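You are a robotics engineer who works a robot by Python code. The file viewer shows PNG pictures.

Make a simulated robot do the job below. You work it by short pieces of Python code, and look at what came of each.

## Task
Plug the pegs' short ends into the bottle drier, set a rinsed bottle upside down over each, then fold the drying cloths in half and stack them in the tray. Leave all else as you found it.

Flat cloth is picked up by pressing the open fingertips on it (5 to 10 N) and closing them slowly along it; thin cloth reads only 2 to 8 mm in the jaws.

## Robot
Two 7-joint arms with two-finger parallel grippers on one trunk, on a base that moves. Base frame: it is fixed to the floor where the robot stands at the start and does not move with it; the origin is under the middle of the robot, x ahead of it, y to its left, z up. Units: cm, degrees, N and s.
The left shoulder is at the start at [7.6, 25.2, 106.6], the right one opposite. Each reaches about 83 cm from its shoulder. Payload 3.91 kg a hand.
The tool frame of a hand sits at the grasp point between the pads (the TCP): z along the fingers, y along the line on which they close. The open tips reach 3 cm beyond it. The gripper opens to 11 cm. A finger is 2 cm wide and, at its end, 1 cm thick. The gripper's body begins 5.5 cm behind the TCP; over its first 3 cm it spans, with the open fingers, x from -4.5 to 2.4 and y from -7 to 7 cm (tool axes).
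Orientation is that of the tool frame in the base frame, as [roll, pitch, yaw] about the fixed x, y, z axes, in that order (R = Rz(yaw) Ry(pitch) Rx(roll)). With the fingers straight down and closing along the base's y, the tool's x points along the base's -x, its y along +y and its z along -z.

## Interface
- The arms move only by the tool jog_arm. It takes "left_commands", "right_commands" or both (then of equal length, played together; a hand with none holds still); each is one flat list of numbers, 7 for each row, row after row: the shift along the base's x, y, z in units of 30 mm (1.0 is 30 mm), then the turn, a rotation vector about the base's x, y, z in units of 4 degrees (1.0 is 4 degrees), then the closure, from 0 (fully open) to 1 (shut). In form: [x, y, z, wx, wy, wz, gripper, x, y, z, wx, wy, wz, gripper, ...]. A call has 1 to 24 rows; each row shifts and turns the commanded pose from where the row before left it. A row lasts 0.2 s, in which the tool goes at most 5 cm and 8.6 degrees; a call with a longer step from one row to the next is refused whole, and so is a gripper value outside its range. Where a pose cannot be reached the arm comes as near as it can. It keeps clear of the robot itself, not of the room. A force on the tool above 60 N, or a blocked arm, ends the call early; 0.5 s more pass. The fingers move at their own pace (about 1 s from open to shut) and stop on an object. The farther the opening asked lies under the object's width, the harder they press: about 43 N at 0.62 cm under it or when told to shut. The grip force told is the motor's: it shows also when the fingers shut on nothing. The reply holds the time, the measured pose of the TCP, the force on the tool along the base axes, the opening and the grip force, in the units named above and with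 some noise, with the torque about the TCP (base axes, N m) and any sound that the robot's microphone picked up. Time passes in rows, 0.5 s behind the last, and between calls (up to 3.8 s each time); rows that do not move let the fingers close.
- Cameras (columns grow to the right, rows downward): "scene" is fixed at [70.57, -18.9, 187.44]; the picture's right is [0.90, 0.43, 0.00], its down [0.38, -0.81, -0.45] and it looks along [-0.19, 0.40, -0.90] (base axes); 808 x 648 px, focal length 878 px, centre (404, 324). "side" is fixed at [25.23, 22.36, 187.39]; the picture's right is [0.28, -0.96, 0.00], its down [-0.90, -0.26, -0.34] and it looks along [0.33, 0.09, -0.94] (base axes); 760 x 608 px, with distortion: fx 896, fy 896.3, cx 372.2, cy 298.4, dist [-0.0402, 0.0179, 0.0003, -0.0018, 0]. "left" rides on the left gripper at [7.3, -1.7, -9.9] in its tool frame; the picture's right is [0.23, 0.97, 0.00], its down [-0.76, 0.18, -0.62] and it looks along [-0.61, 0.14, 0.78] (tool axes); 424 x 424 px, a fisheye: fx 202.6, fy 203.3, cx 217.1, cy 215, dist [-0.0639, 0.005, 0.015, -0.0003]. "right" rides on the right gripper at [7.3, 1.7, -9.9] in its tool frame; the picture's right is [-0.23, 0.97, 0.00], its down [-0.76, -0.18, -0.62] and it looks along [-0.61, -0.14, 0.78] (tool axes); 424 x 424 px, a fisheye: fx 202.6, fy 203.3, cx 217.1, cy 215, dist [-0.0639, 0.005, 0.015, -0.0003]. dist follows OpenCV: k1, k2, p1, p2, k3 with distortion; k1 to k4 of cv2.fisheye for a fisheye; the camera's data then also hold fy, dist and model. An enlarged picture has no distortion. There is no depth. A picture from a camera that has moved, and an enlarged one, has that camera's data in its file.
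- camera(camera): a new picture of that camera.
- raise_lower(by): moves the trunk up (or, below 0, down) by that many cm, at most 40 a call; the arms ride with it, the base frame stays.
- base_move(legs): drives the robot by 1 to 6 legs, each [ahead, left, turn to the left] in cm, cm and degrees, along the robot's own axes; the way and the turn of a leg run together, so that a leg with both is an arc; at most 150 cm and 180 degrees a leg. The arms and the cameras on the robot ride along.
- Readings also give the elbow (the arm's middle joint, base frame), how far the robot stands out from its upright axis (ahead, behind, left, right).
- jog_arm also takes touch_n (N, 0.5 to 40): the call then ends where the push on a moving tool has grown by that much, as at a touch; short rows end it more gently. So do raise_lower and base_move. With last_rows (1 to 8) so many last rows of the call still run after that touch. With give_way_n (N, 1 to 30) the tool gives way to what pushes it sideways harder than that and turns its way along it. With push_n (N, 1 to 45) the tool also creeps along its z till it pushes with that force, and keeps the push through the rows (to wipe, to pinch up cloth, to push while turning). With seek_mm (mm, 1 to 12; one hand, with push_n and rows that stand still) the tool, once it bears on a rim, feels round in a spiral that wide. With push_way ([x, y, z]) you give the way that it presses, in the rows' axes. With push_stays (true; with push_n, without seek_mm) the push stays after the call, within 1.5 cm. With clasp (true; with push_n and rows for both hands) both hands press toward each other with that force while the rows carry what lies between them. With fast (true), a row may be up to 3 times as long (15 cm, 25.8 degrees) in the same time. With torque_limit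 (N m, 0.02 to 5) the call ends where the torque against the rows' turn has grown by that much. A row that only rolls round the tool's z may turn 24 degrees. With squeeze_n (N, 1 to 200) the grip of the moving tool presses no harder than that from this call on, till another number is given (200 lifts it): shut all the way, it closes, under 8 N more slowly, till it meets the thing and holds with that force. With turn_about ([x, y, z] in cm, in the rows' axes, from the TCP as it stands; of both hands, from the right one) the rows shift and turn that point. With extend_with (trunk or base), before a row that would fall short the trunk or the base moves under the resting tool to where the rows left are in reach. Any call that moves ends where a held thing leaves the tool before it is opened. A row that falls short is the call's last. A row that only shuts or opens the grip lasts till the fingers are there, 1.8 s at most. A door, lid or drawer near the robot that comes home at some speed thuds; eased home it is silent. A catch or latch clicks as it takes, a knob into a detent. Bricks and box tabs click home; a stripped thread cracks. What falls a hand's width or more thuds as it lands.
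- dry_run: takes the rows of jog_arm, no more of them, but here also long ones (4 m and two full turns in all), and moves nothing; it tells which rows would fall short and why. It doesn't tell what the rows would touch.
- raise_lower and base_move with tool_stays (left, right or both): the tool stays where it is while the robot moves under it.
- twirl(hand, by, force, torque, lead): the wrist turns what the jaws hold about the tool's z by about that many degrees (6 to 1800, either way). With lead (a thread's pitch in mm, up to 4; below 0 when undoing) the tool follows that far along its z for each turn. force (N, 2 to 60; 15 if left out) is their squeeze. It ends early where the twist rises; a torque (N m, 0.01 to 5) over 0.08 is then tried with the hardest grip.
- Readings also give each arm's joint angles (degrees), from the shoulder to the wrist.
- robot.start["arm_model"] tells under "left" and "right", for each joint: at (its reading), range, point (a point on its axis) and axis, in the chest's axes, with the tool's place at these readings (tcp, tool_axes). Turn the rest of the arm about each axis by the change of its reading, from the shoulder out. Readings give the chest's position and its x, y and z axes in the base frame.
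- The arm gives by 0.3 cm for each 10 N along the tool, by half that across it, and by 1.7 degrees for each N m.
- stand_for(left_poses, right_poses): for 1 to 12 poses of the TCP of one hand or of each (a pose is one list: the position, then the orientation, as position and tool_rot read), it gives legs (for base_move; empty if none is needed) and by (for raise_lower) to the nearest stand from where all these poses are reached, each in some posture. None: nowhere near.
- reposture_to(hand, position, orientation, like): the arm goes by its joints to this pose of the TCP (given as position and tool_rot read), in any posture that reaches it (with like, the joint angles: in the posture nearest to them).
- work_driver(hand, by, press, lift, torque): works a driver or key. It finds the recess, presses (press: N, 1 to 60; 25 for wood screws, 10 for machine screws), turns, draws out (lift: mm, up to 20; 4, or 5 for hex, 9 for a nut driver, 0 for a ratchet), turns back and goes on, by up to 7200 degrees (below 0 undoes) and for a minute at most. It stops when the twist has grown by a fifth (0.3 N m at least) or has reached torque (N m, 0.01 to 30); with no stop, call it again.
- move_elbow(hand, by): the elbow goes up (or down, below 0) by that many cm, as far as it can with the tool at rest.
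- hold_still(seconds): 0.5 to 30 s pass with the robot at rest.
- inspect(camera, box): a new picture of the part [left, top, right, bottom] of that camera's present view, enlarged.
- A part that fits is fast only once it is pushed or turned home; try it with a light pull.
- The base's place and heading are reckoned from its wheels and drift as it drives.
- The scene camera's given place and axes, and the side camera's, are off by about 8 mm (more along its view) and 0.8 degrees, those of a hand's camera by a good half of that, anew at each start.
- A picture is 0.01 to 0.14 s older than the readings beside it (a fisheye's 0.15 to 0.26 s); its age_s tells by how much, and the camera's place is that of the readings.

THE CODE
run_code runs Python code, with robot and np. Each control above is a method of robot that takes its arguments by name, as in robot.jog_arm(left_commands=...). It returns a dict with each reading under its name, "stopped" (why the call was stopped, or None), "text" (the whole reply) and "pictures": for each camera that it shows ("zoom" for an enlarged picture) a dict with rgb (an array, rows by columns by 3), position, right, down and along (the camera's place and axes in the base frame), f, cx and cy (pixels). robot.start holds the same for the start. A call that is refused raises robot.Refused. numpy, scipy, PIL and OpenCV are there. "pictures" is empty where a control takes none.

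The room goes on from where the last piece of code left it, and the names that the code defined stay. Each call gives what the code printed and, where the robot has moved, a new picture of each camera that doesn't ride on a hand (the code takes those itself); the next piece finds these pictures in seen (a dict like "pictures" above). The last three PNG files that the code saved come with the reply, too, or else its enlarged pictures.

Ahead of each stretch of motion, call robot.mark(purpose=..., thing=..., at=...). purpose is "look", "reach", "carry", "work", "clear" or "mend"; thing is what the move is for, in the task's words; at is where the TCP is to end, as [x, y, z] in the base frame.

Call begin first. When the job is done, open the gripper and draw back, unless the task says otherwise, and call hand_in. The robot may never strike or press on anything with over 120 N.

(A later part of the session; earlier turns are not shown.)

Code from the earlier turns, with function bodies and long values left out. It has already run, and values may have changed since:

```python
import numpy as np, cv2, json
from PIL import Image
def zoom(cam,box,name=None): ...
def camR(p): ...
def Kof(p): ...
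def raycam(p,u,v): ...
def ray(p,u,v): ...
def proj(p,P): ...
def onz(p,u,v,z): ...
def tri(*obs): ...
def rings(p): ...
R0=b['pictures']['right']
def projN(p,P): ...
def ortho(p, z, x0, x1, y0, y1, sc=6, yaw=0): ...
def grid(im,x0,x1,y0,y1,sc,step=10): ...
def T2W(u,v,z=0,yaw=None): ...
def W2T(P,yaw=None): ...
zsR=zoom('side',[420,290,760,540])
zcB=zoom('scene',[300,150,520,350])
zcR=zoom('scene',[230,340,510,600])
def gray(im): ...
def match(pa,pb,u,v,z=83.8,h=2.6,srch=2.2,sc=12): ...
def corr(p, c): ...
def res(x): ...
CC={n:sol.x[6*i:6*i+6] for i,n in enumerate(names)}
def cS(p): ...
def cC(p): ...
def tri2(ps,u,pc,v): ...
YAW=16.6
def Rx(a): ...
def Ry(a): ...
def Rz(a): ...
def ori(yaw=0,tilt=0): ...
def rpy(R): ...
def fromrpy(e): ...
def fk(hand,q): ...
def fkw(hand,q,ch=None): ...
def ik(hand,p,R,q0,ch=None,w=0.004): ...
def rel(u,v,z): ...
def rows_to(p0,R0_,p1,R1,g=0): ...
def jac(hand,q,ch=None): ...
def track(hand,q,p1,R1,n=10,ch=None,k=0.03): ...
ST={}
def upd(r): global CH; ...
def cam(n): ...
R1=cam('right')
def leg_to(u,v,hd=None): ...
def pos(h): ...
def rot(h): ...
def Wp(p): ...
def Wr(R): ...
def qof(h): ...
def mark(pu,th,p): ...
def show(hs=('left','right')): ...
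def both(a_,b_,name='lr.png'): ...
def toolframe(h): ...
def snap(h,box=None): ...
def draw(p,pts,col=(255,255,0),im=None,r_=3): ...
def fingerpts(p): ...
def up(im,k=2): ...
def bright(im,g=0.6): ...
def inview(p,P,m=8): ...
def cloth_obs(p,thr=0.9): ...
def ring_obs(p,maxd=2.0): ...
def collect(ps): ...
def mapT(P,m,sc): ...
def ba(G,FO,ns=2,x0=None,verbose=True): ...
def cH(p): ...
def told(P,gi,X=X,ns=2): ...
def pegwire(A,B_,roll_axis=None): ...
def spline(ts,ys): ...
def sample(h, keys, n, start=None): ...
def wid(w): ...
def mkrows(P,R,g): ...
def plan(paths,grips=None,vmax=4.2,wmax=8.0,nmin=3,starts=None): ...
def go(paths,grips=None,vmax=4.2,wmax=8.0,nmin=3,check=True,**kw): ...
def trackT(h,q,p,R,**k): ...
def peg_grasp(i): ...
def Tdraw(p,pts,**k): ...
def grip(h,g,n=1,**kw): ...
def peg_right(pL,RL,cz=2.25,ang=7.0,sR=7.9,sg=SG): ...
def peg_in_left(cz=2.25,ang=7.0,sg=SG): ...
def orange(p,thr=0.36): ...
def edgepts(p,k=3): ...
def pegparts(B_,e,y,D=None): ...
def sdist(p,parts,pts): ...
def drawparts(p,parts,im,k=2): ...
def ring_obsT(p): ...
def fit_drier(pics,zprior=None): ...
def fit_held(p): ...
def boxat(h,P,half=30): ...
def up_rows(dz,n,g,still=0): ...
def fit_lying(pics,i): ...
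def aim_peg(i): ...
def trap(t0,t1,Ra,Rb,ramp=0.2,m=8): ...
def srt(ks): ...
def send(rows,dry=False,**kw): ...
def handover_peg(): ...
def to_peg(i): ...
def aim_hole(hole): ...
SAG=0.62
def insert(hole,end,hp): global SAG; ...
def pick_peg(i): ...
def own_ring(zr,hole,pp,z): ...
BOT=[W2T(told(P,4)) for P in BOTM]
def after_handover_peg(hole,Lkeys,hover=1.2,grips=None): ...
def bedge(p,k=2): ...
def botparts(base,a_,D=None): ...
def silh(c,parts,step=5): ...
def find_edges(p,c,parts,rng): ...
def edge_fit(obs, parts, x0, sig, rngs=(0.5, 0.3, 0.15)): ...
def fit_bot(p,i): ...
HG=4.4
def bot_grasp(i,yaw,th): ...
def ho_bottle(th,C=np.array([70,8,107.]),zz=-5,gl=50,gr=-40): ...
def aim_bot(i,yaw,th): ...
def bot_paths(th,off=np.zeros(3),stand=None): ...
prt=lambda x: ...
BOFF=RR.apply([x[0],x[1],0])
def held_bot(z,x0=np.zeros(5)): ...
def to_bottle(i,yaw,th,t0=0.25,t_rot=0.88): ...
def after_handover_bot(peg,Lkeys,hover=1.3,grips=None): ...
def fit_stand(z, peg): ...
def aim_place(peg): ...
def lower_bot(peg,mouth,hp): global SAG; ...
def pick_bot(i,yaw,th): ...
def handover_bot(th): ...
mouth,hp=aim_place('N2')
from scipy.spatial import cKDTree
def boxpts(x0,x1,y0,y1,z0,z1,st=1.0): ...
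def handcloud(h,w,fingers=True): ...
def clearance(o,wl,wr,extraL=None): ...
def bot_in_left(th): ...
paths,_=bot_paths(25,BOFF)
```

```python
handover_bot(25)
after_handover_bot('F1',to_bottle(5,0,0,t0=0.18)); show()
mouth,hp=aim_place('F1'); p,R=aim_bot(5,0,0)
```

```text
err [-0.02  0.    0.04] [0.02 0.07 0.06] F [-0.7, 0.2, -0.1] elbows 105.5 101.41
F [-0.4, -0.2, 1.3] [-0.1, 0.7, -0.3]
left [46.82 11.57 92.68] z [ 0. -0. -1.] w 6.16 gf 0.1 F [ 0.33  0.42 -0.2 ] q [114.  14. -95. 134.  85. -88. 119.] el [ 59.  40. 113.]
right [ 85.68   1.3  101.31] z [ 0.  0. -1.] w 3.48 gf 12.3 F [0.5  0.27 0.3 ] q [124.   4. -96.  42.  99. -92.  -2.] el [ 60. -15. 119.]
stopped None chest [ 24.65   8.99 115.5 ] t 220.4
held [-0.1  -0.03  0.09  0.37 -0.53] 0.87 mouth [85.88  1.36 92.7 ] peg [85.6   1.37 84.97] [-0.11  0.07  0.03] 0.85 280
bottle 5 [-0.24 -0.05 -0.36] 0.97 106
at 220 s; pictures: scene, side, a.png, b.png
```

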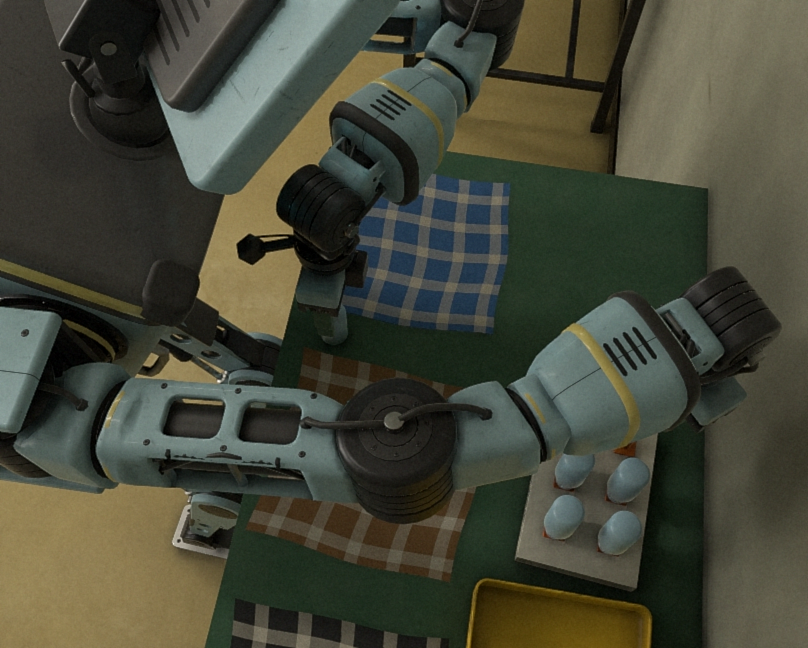

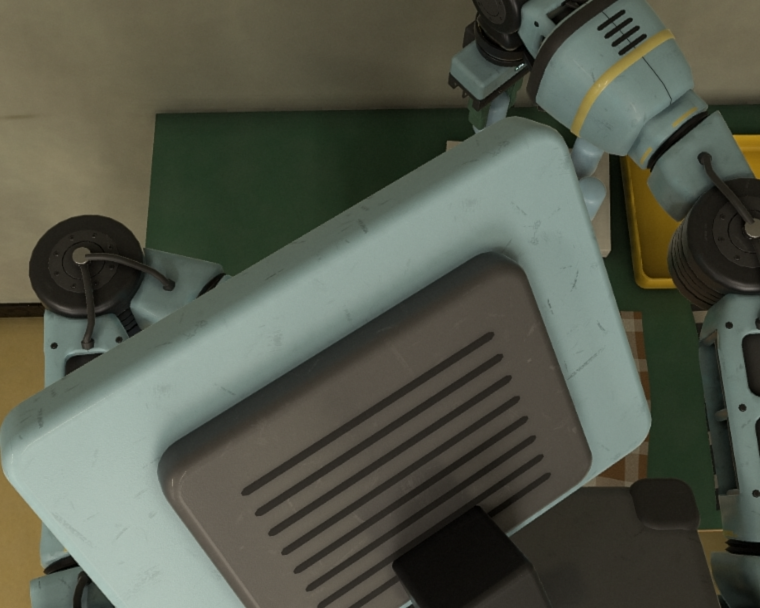

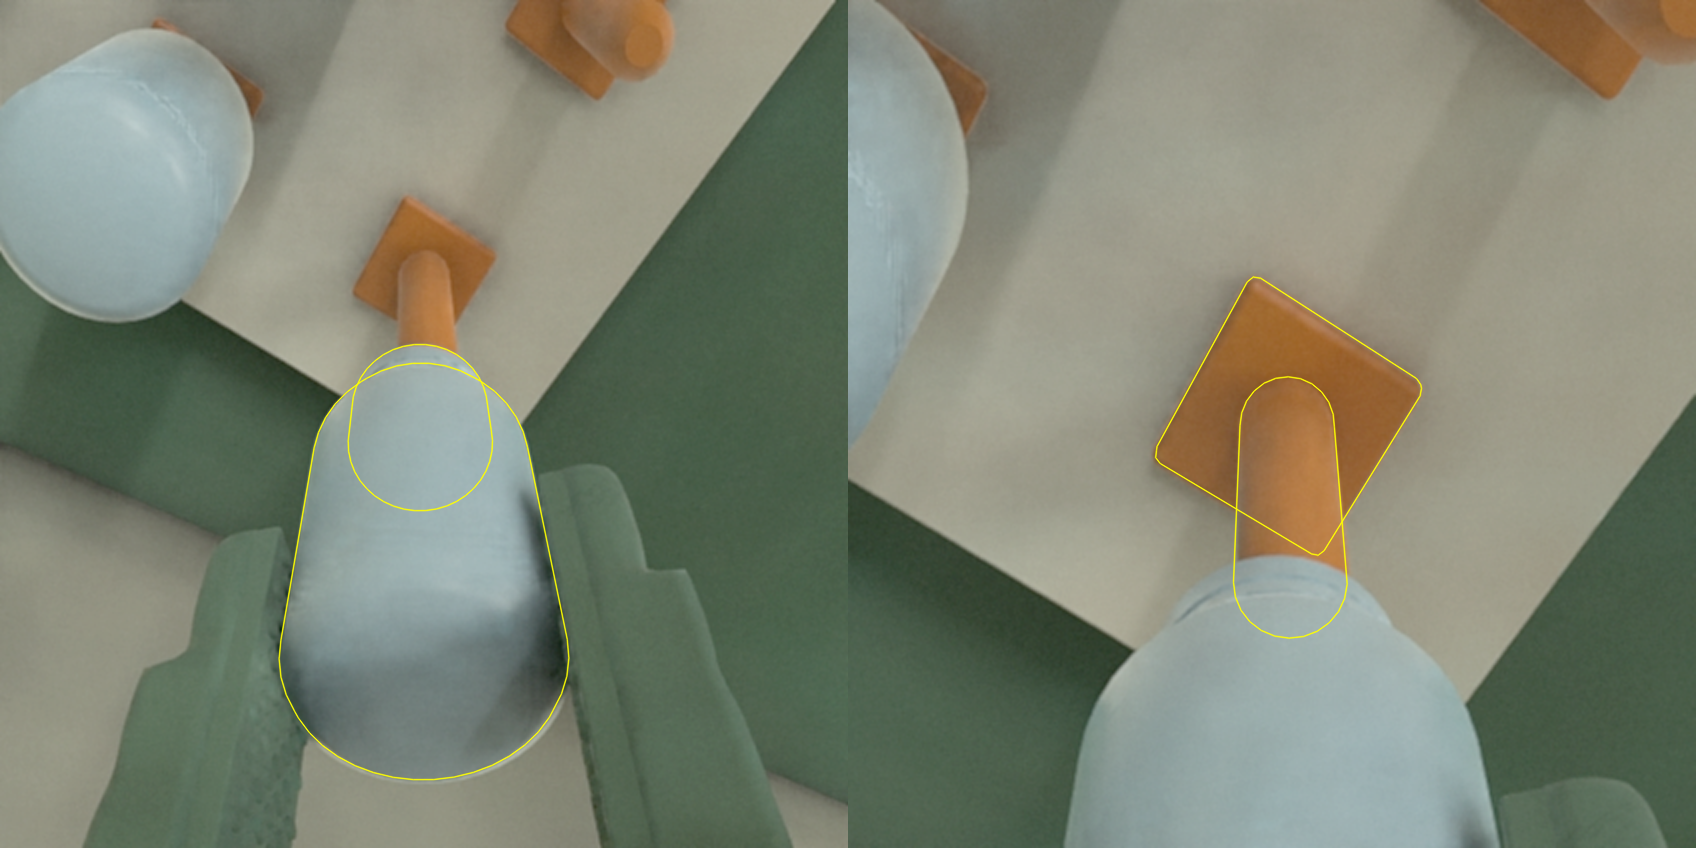

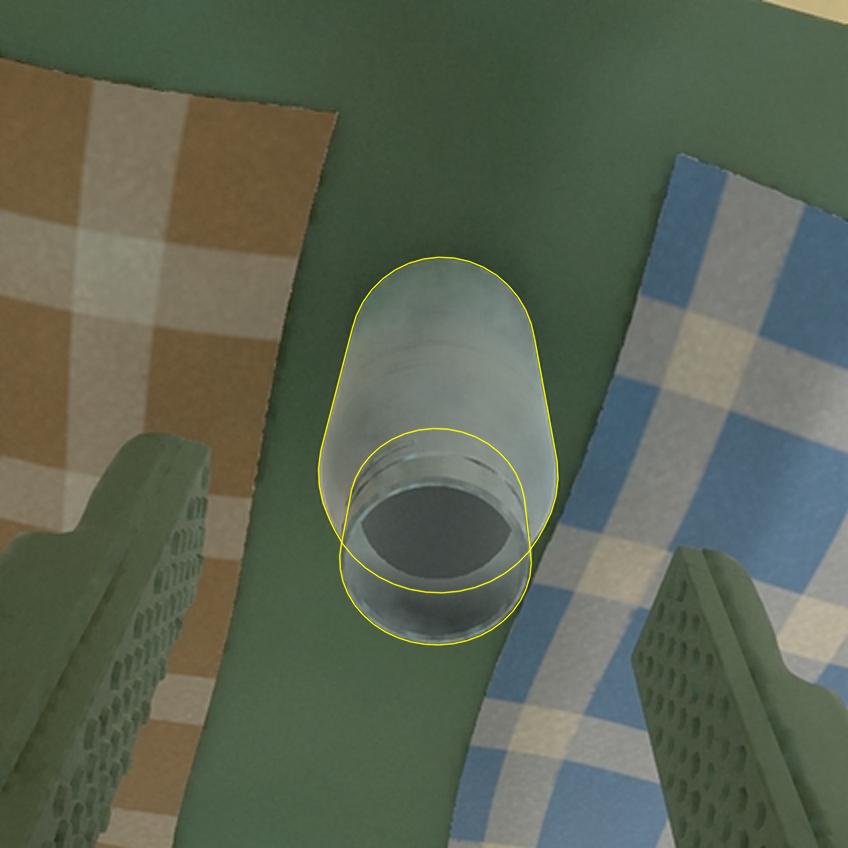

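```python
lower_bot('F1',mouth,hp)
pick_bot(5,0,0)
paths,(pL,RL,pR,RR,a_)=bot_paths(0,BOFF,stand=True); o=plan(paths,wmax=8.4); cl=clearance(o,3.5,5.6,bot_in_left(0)); print(cl.round(1)); assert cl.min()>1.5
mark('carry','bottle',pL)
go(paths,wmax=8.4); show()
base=pL+RL.apply([0,0,1.8])-a_*HG+BOFF
zr=snap('right',boxat('right',base+a_*2.5,60))
prt=lambda x:botparts(base+RR.apply(x),a_)
x,q,n=edge_fit([(zr,cH(zr))],prt,np.zeros(3),[.4,.4,.2],rngs=(0.6,0.3,0.15)); print(x,q,n)
Image.fromarray(drawparts(cH(zr),prt(x),up(bright(zr['rgb'])))).save('a.png')
```

```text
STOPPED: stopped in row 15 (right hand): the force on the tool changed by as much as was asked; the commanded pose now lies on the row's line, as far along as the tool got
F1 above seat 0.05 F [-0.03 -0.1   0.8 ]
bottle 5 [ 0.04  0.   -0.07] 1.0 106
left [46.6  11.47 88.62] z [ 0. -0. -1.] w 3.54 gf 12.5 F [0.09 0.29 0.  ] q [ 110.   14. -100.  133.   78.  -86.  119.] el [ 59.  40. 111.]
stopped None chest [ 24.62   9.01 115.6 ] t 228.6
[26.1 26.1 26.1 26.1 26.1 26.2 26.4 25.6 24.  21.4 18.4 14.9 11.4  8.9  5.3  3.2  1.7  2.2  2.1]
left [ 70.15   9.78 106.94] z [-0.09 -1.    0.  ] w 3.54 gf 12.1 F [ 0.13  0.8  -0.8 ] q [ 78.  31. -50.  98. 131. -49.  76.] el [51. 49. 98.]
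right [ 69.01  -1.27 107.33] z [ 0.09  1.   -0.  ] w 5.56 gf 0.2 F [-0.61  0.39  0.  ] q [ 76.  52. -51. 110. 143. -39. -20.] el [ 45. -41. 102.]
stopped None chest [ 24.6    9.01 115.65] t 232.8
[-0.08 -0.39 -0.09] 0.883495145631068 106
at 233 s; pictures: scene, side, b.png, a.png
```

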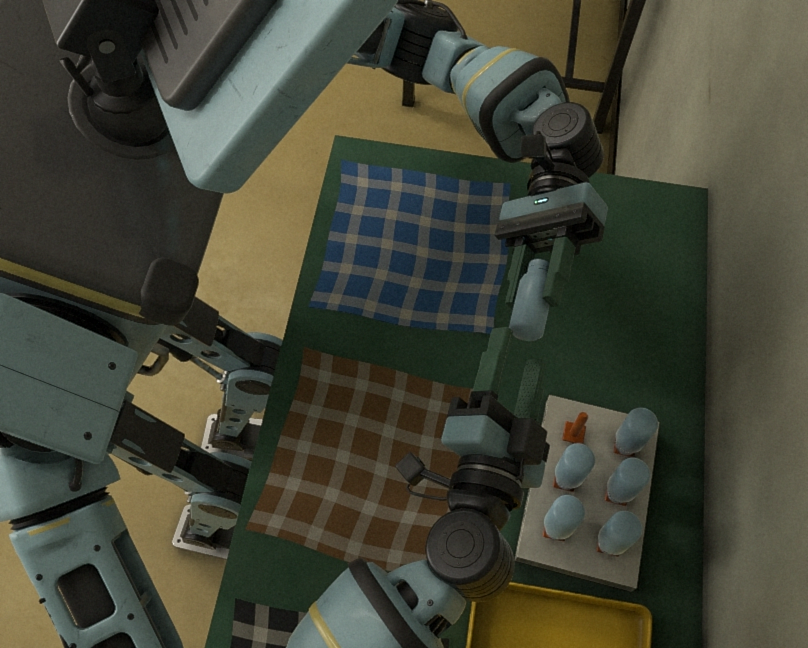

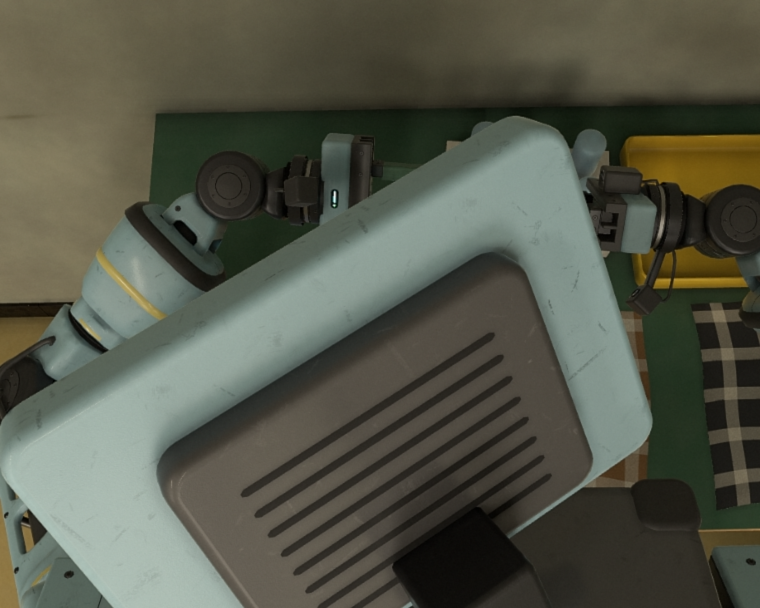

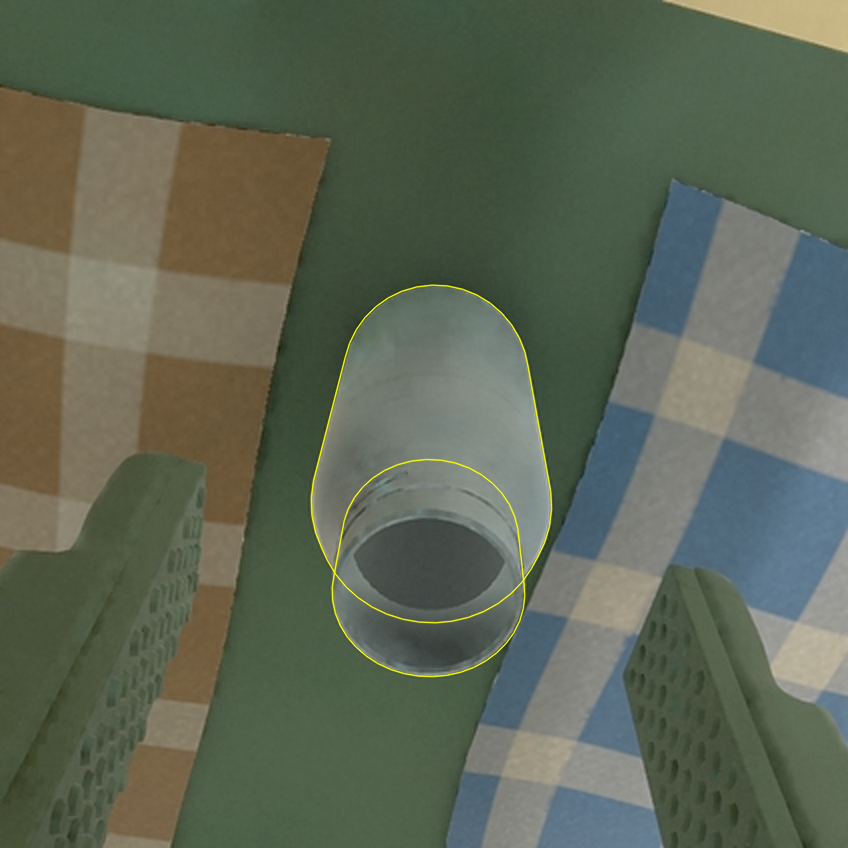

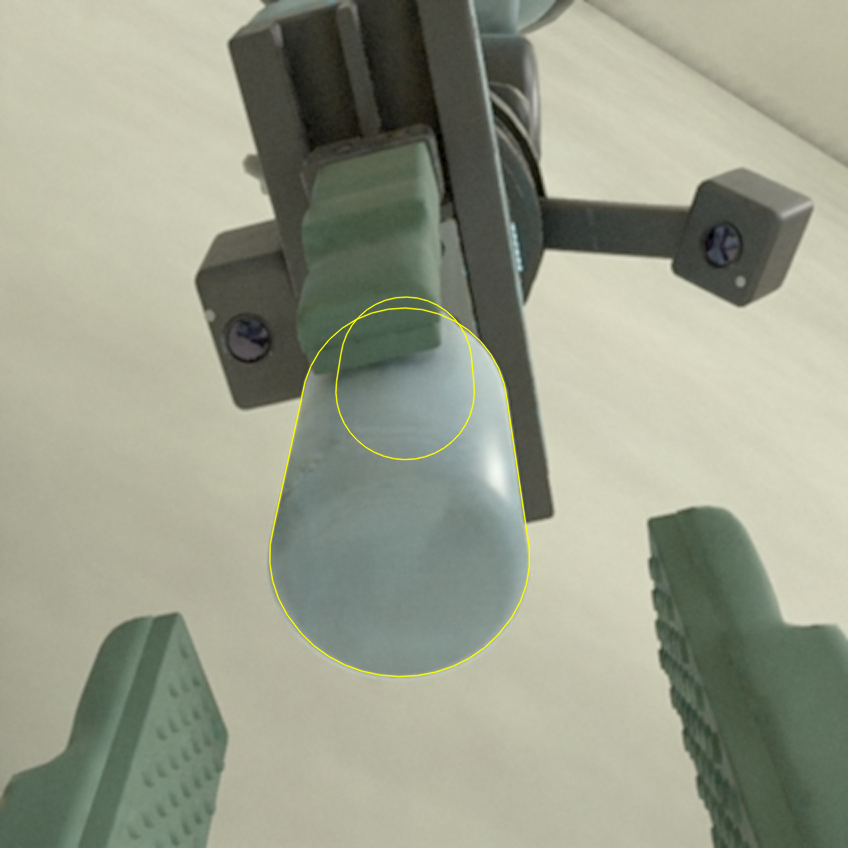

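```python
d=RR.apply([x[0],x[1],0]); mark('reach','bottle',pR+d)
go({'right':[(0.5,pR+d-a_*2.5,None),(1,pR+d,RR)]},nmin=5)
grip('right',1,squeeze_n=14); assert 3.2<ST['right_width']<3.9; print(ST['left_force'],ST['right_force'])
mark('clear','bottle',pL); grip('left',wid(6.2))
# map -> working (told) frame for the fixed cameras
def toldcam(p,gi=4):
    o=told(p['position'],gi); Rm=np.array([told(p['position']+a2*100,gi)-o for a2 in camR(p).T]); Rm/=np.linalg.norm(Rm,axis=1)[:,None]
    q=dict(p); q['position']=o; q['right'],q['down'],q['along']=Rm; return q
def wC(p): return toldcam(cC(p))
def wS(p): return toldcam(cS(p))
ZCL=82.55
zB=zoom('scene',[300,150,520,350])
def cloth_mask(o):
    o=cv2.GaussianBlur(o.astype(np.float32),(0,0),1); g=(o[...,1]>1.22*o[...,0])&(o[...,1]>1.12*o[...,2]); return ~g
def outline(pc,u0_,u1_,v0_,v1_,seed,z=None,sc=12):
    o=ortho(pc,z or ZCL,u0_,u1_,v0_,v1_,sc,YAW); m=cv2.morphologyEx(cloth_mask(o).astype(np.uint8),cv2.MORPH_OPEN,np.ones((3,3)))
    n,lab=cv2.connectedComponents(m); m=(lab==lab[int((u1_-seed[0])*sc),int((v1_-seed[1])*sc)]).astype(np.uint8)
    c=max(cv2.findContours(m,cv2.RETR_EXTERNAL,cv2.CHAIN_APPROX_NONE)[0],key=len)[:,0]
    return np.c_[u1_-c[:,1]/sc,v1_-c[:,0]/sc],o
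def describe(C):
    cs=[C[np.argmax(C@np.array(d))] for d in((1,1),(1,-1),(-1,-1),(-1,1))]; print('corners FL,FR,NR,NL',np.array(cs).round(1).tolist())
    um=C[:,0].mean(); k=np.abs(C[:,0]-um)<0.5; vl,vr=C[k,1].max(),C[k,1].min(); print('mid edges',round(vl,2),round(vr,2))
    for f in(0.1,0.3,0.5,0.7,0.9):
        v=vl+(vr-vl)*f; k=np.abs(C[:,1]-v)<0.3; print('  v',round(v,2),'u',C[k,0].min().round(2),C[k,0].max().round(2),'mid',((C[k,0].min()+C[k,0].max())/2).round(2))
CB,o1=outline(wC(zB),41,72,12.5,42,(55,27)); describe(CB)
CR,o2=outline(wS(zsR),41.5,71,-21,8.5,(55,-5)); 
CR,o2=outline(wC(zcR),41,71,-20.5,9.3,(55,-5)); describe(CR)
Image.fromarray(np.hstack([grid(bright(o1),41,72,12.5,42,12,5)[:355],grid(bright(o2),41,71,-20.5,9.3,12,5)[:355]])).save('a.png')
cR0,cR1=corr(R0,CC['right']),corr(R1,CC['right'])
for nm,q0,q1 in(('towel corner',(312,354),(1181-848,318)),('towel corner2',(467,505),(1311-848,457)),('towel3',(194,467),(1067-848,423)),('counter far',(503,512),(1347-848,472))):
    P,e=tri((cR0,*(np.array(q0)/2)),(cR1,*(np.array(q1)/2))); print(nm,W2T(P),e)
for q in((912,235),(1175,530),(1072,55),(1347,472),(940,320),(985,270)): print(q,W2T(onz(cR1,(q[0]-848)/2,q[1]/2,84)),W2T(onz(cR1,(q[0]-848)/2,q[1]/2,90)))
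```

```text
[0.5, 0.7, -0.8] [-1.2, -0.4, 0.5]
corners FL,FR,NR,NL [[72.0, 42.0], [67.4, 15.1], [42.6, 14.6], [41.8, 39.3]]
mid edges 39.17 14.17
  v 36.67 u 42.25 72.0 mid 57.12
  v 31.67 u 42.75 72.0 mid 57.38
  v 26.67 u 42.75 67.25 mid 55.0
  v 21.67 u 43.0 67.33 mid 55.17
  v 16.67 u 42.67 67.42 mid 55.04
corners FL,FR,NR,NL [[68.2, 7.0], [66.7, -17.7], [41.8, -16.0], [43.2, 8.8]]
mid edges 7.88 -17.62
  v 5.33 u 43.58 68.17 mid 55.88
  v 0.23 u 43.42 68.17 mid 55.79
  v -4.87 u 43.0 68.33 mid 55.67
  v -9.97 u 42.75 67.58 mid 55.17
  v -15.07 u 41.83 66.92 mid 54.38
towel corner [ 42.99 -63.93  83.49] [0.04, 0.04]
towel corner2 [ 65.87 -60.76  83.71] [0.04, 0.04]
towel3 [ 45.31 -83.82  85.74] [0.03, 0.03]
counter far [ 76.36 -59.75  77.59] [0.13, 0.13]
(912, 235) [ 10.82 -87.23  84.  ] [ 14.73 -80.7   90.  ]
(1175, 530) [ 69.5  -85.86  84.  ] [ 63.81 -79.56  90.  ]
(1072, 55) [ 12.57 -57.37  84.  ] [ 16.19 -55.73  90.  ]
(1347, 472) [ 70.2 -57.8  84. ] [ 64.39 -56.08  90.  ]
(940, 320) [ 22.28 -92.4   84.  ] [ 24.32 -85.02  90.  ]
(985, 270) [ 23.6  -80.17  84.  ] [ 25.41 -74.79  90.  ]
at 237 s; pictures: scene, side, a.png
```

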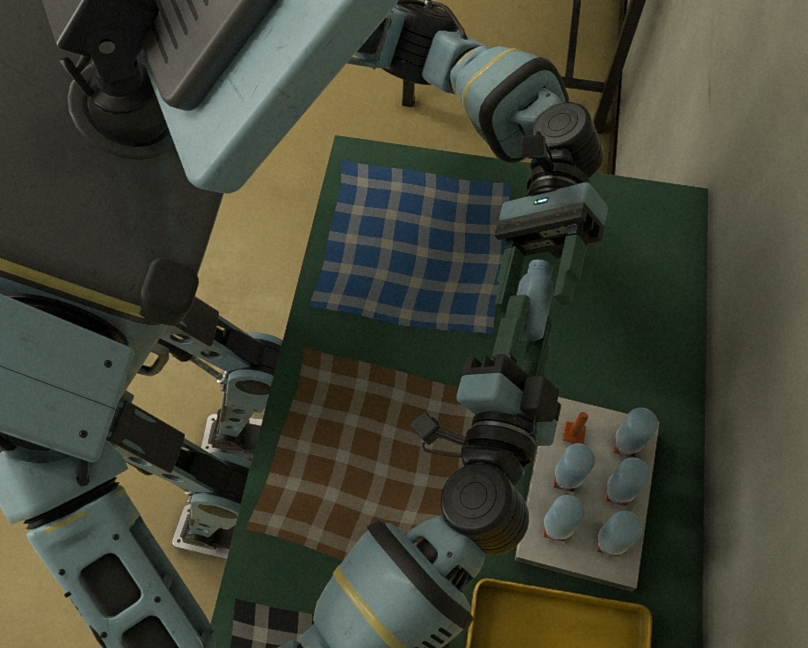

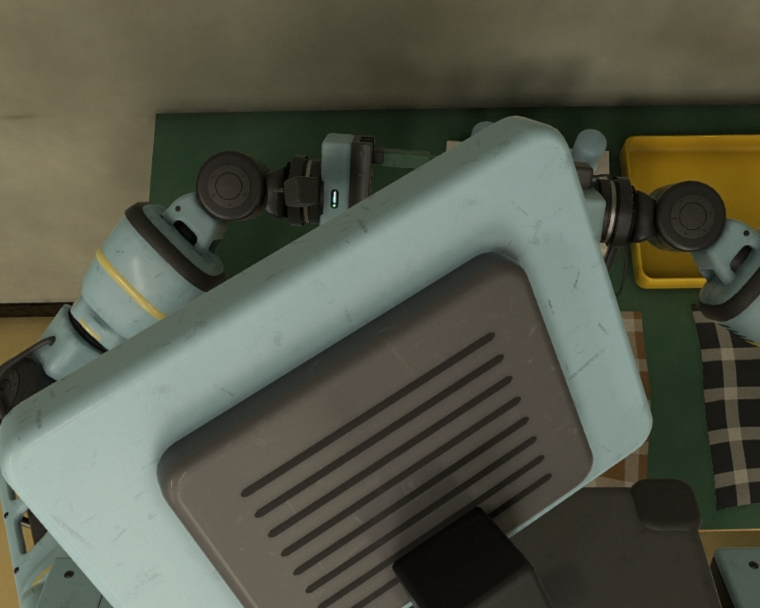

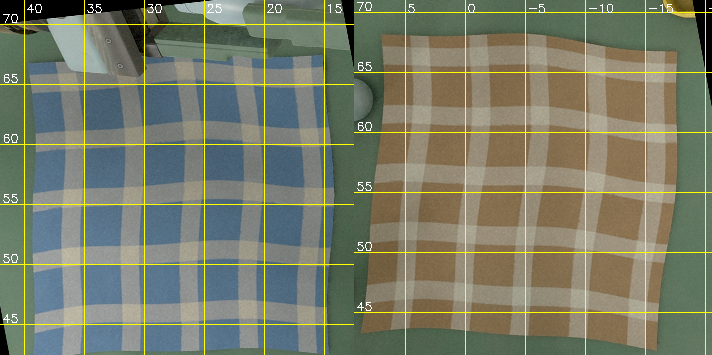

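```python
CBl,o1=outline(wC(zcB),41,69,13.6,42,(55,27)); describe(CBl)
RCL=ori(-90); RCR=ori(90)
PL=np.array([54.55,36.7,ZCL+3]); PR=np.array([55.05,16.7,ZCL+3])
after_handover_bot('N1',[(0.75,PL+[0.5,-1,12],None),(1,PL+[0,0,7],None)]+trap(0.18,0.95,rot('left'),RCL),grips={'left':[(0.5,wid(5.0))]}); show()
mouth,hp=aim_place('N1')
```

```text
corners FL,FR,NR,NL [[66.7, 39.8], [67.4, 15.1], [42.6, 14.6], [41.8, 39.3]]
mid edges 39.33 14.17
  v 36.82 u 42.25 67.0 mid 54.62
  v 31.78 u 42.83 67.5 mid 55.17
  v 26.75 u 42.75 67.92 mid 55.33
  v 21.72 u 43.0 67.5 mid 55.25
  v 16.68 u 42.67 67.42 mid 55.04
rows 30
left [54.55 36.76 92.59] z [-0.   -0.01 -1.  ] w 5.05 gf 0.0 F [ 0.18  0.26 -0.1 ] q [  80.   66.  -57.  138.   80. -100.  -23.] el [ 40.  64. 107.]
right [ 79.18   1.85 101.3 ] z [ 0.  0. -1.] w 3.54 gf 12.0 F [0.4 0.3 0.1] q [125.  15. -95.  70.  99. -90.  15.] el [ 59. -22. 120.]
stopped None chest [ 24.59   9.   115.67] t 243.3
held [ 0.02 -0.   -0.15  0.16  0.64] 0.84 mouth [79.12  1.76 92.92] peg [79.21  1.81 84.98] [-0.02 -0.02  0.03] 0.87 253
at 243 s; pictures: scene, side, a.png
```

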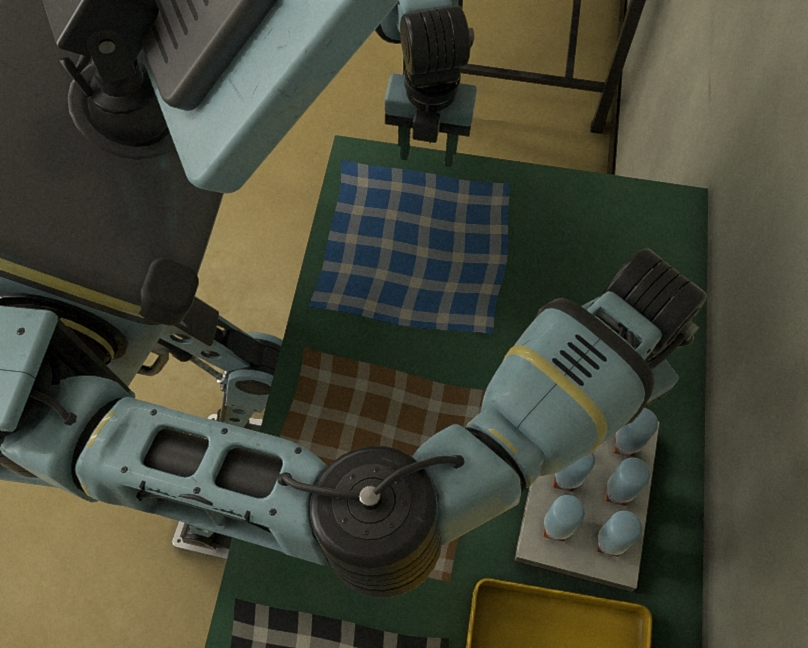

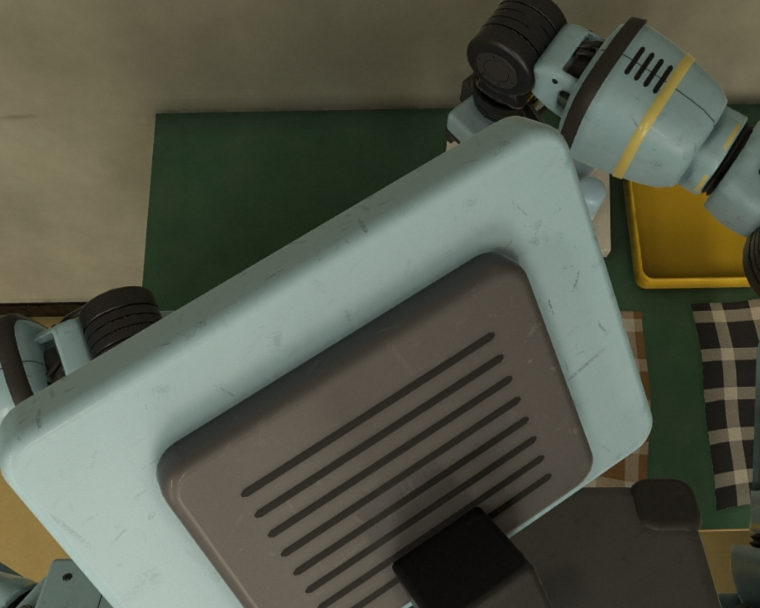

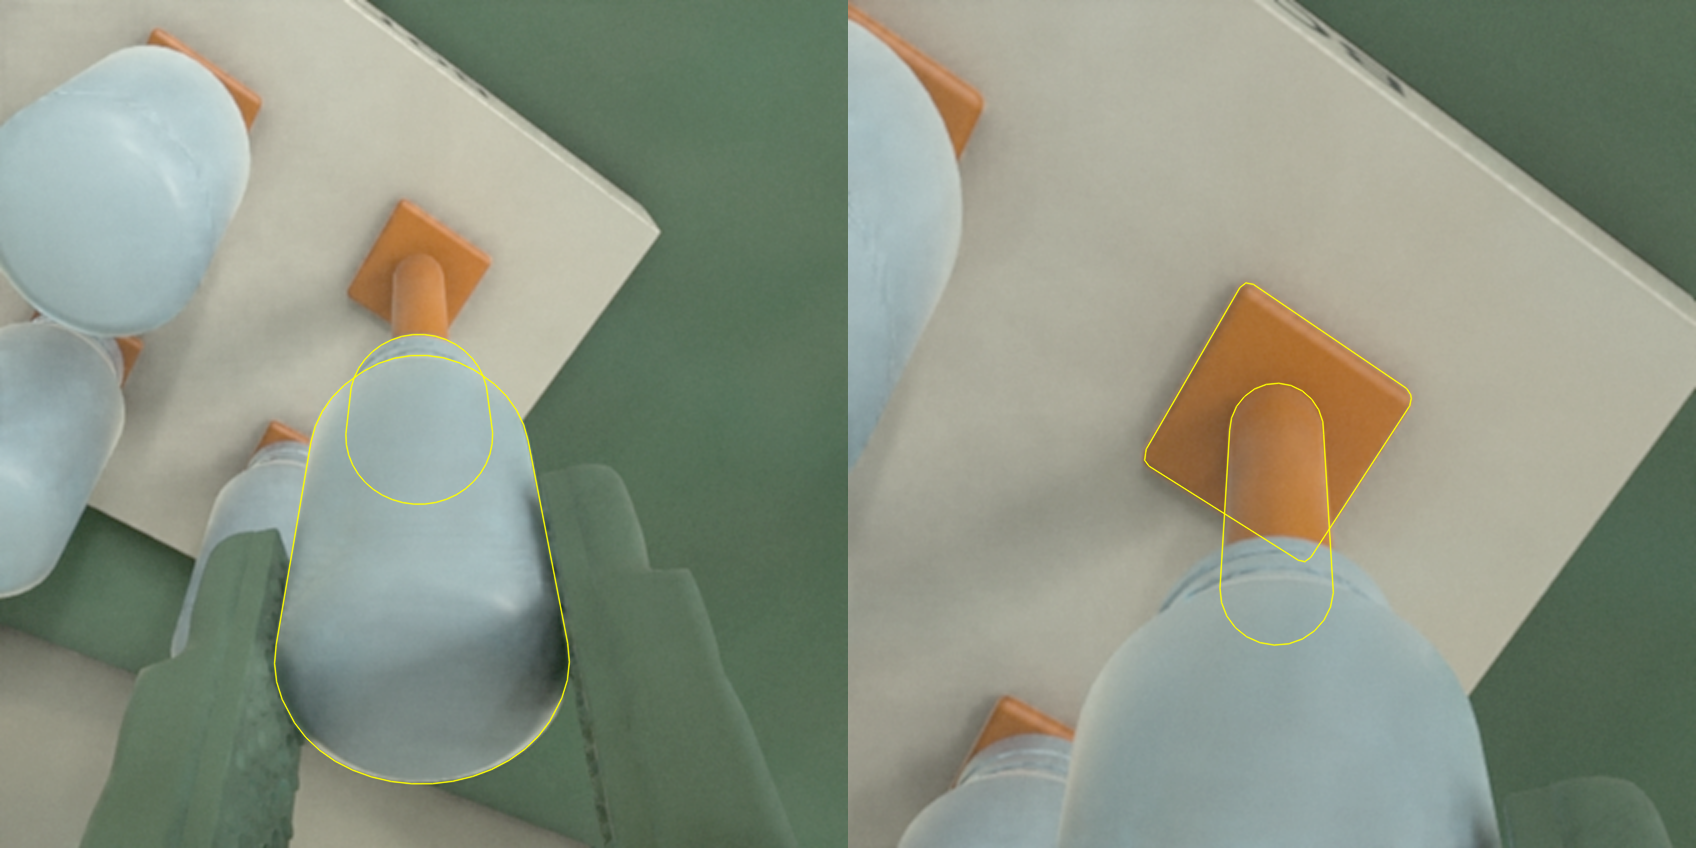

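```python
lower_bot('N1',mouth,hp)
pr=pos('right'); mark('clear','bottle',pr+[0,0,5])
go({'right':[(0.5,pr+[0,0,SAG],None),(1,pr+[0,0,4.5+SAG],None)]},{'right':[(0,wid(5.0))]},nmin=8)
zd=snap('right',[110,80,310,280]); Image.fromarray(up(bright(zd['rgb']))).save('a.png')
pr=pos('right')
paths={'right':srt([(0.2,pr+[-2,0.5,2],None),(0.7,PR+[2,-1.5,13],None),(1,PR+[0,0,7],None)]+trap(0.1,0.9,rot('right'),RCR))}
o=plan(paths); print(send({'right':o['right'][2]},dry=True))
q,tr,el,er=trackT('right',qof('right'),PR,RCR); print(q.round(0),el,er)
```

```text
STOPPED: stopped in row 15 (right hand): the force on the tool changed by as much as was asked; the commanded pose now lies on the row's line, as far along as the tool got
N1 above seat 0.09 F [0.03 0.1  0.6 ]
every row is in reach
[ 110.    0. -103.  103.   82.  -79.   14.] 110.89964313889426 0.0009597473868834545
at 250 s; pictures: scene, side, a.png
```

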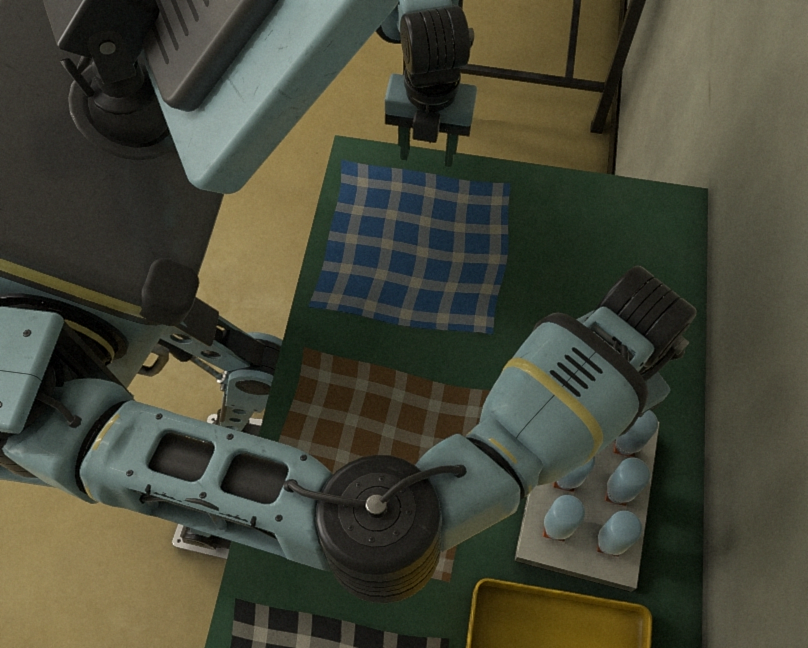

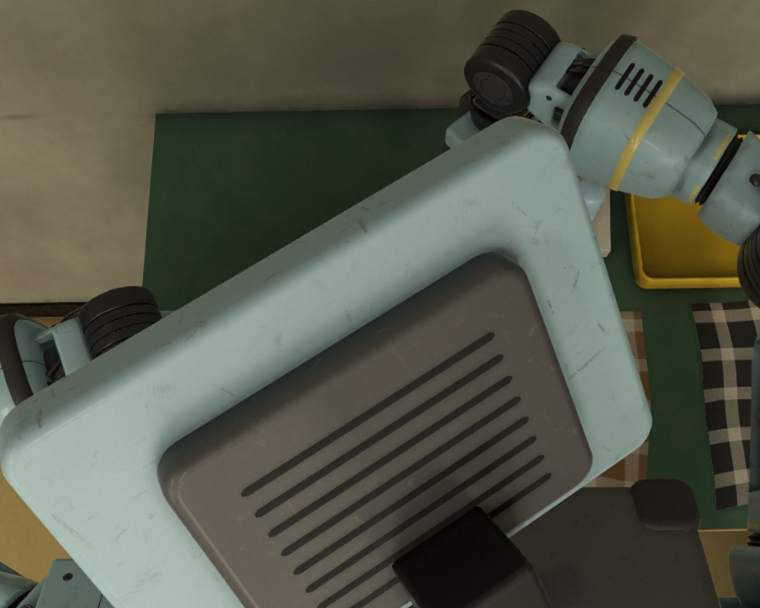

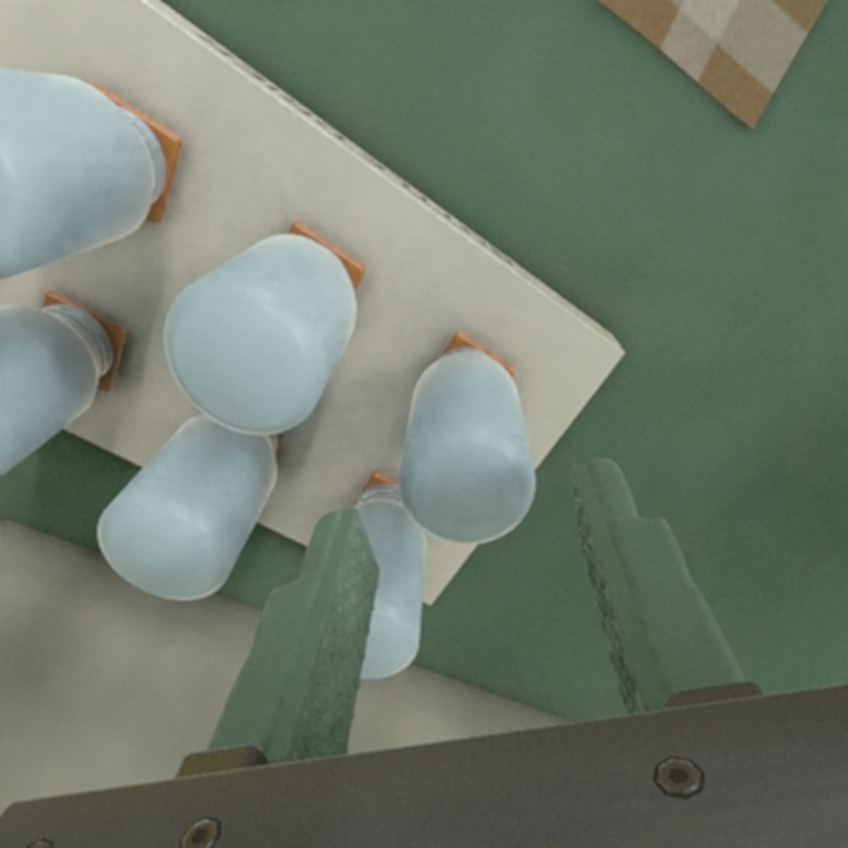

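```python
mark('reach','drying cloth',PR)
paths={'right':srt([(0.2,pr+[-2,0.5,2],None),(0.7,PR+[2,-1.5,12],None),(1,PR+[0,0,4],None)]+trap(0.1,0.9,rot('right'),RCR)),'left':[(0.6,pos('left'),None),(1,PL+[0,0,4],RCL)]}
go(paths); show()
Lc=snap('left');Rc=snap('right'); both(Lc,Rc)
ims=[]
for p,P in((Lc,PL),(Rc,PR)):
    o=bright(ortho(cH(p),ZCL,39,71,11,43,20,YAW)); o=grid(o,39,71,11,43,20,5)
    for c_ in CBl[::6]: cv2.circle(o,(int((43-c_[1])*20),int((71-c_[0])*20)),1,(255,0,0),-1)
    ims.append(o)
Image.fromarray(np.hstack(ims)).save('a.png')
```

```text
left [54.56 36.68 89.57] z [-0.  0. -1.] w 5.05 gf 0.1 F [0.11 0.38 0.  ] q [ 76.  65. -60. 137.  75. -97. -24.] el [ 40.  63. 106.]
right [55.12 16.71 89.45] z [-0.  0. -1.] w 5.05 gf 0.1 F [-0.03 -0.1   0.  ] q [ 116.    0. -101.  104.   87.  -79.   14.] el [ 60. -13. 114.]
stopped None chest [ 24.57   9.01 115.77] t 253.3
at 253 s; pictures: scene, side, lr.png, a.png
```

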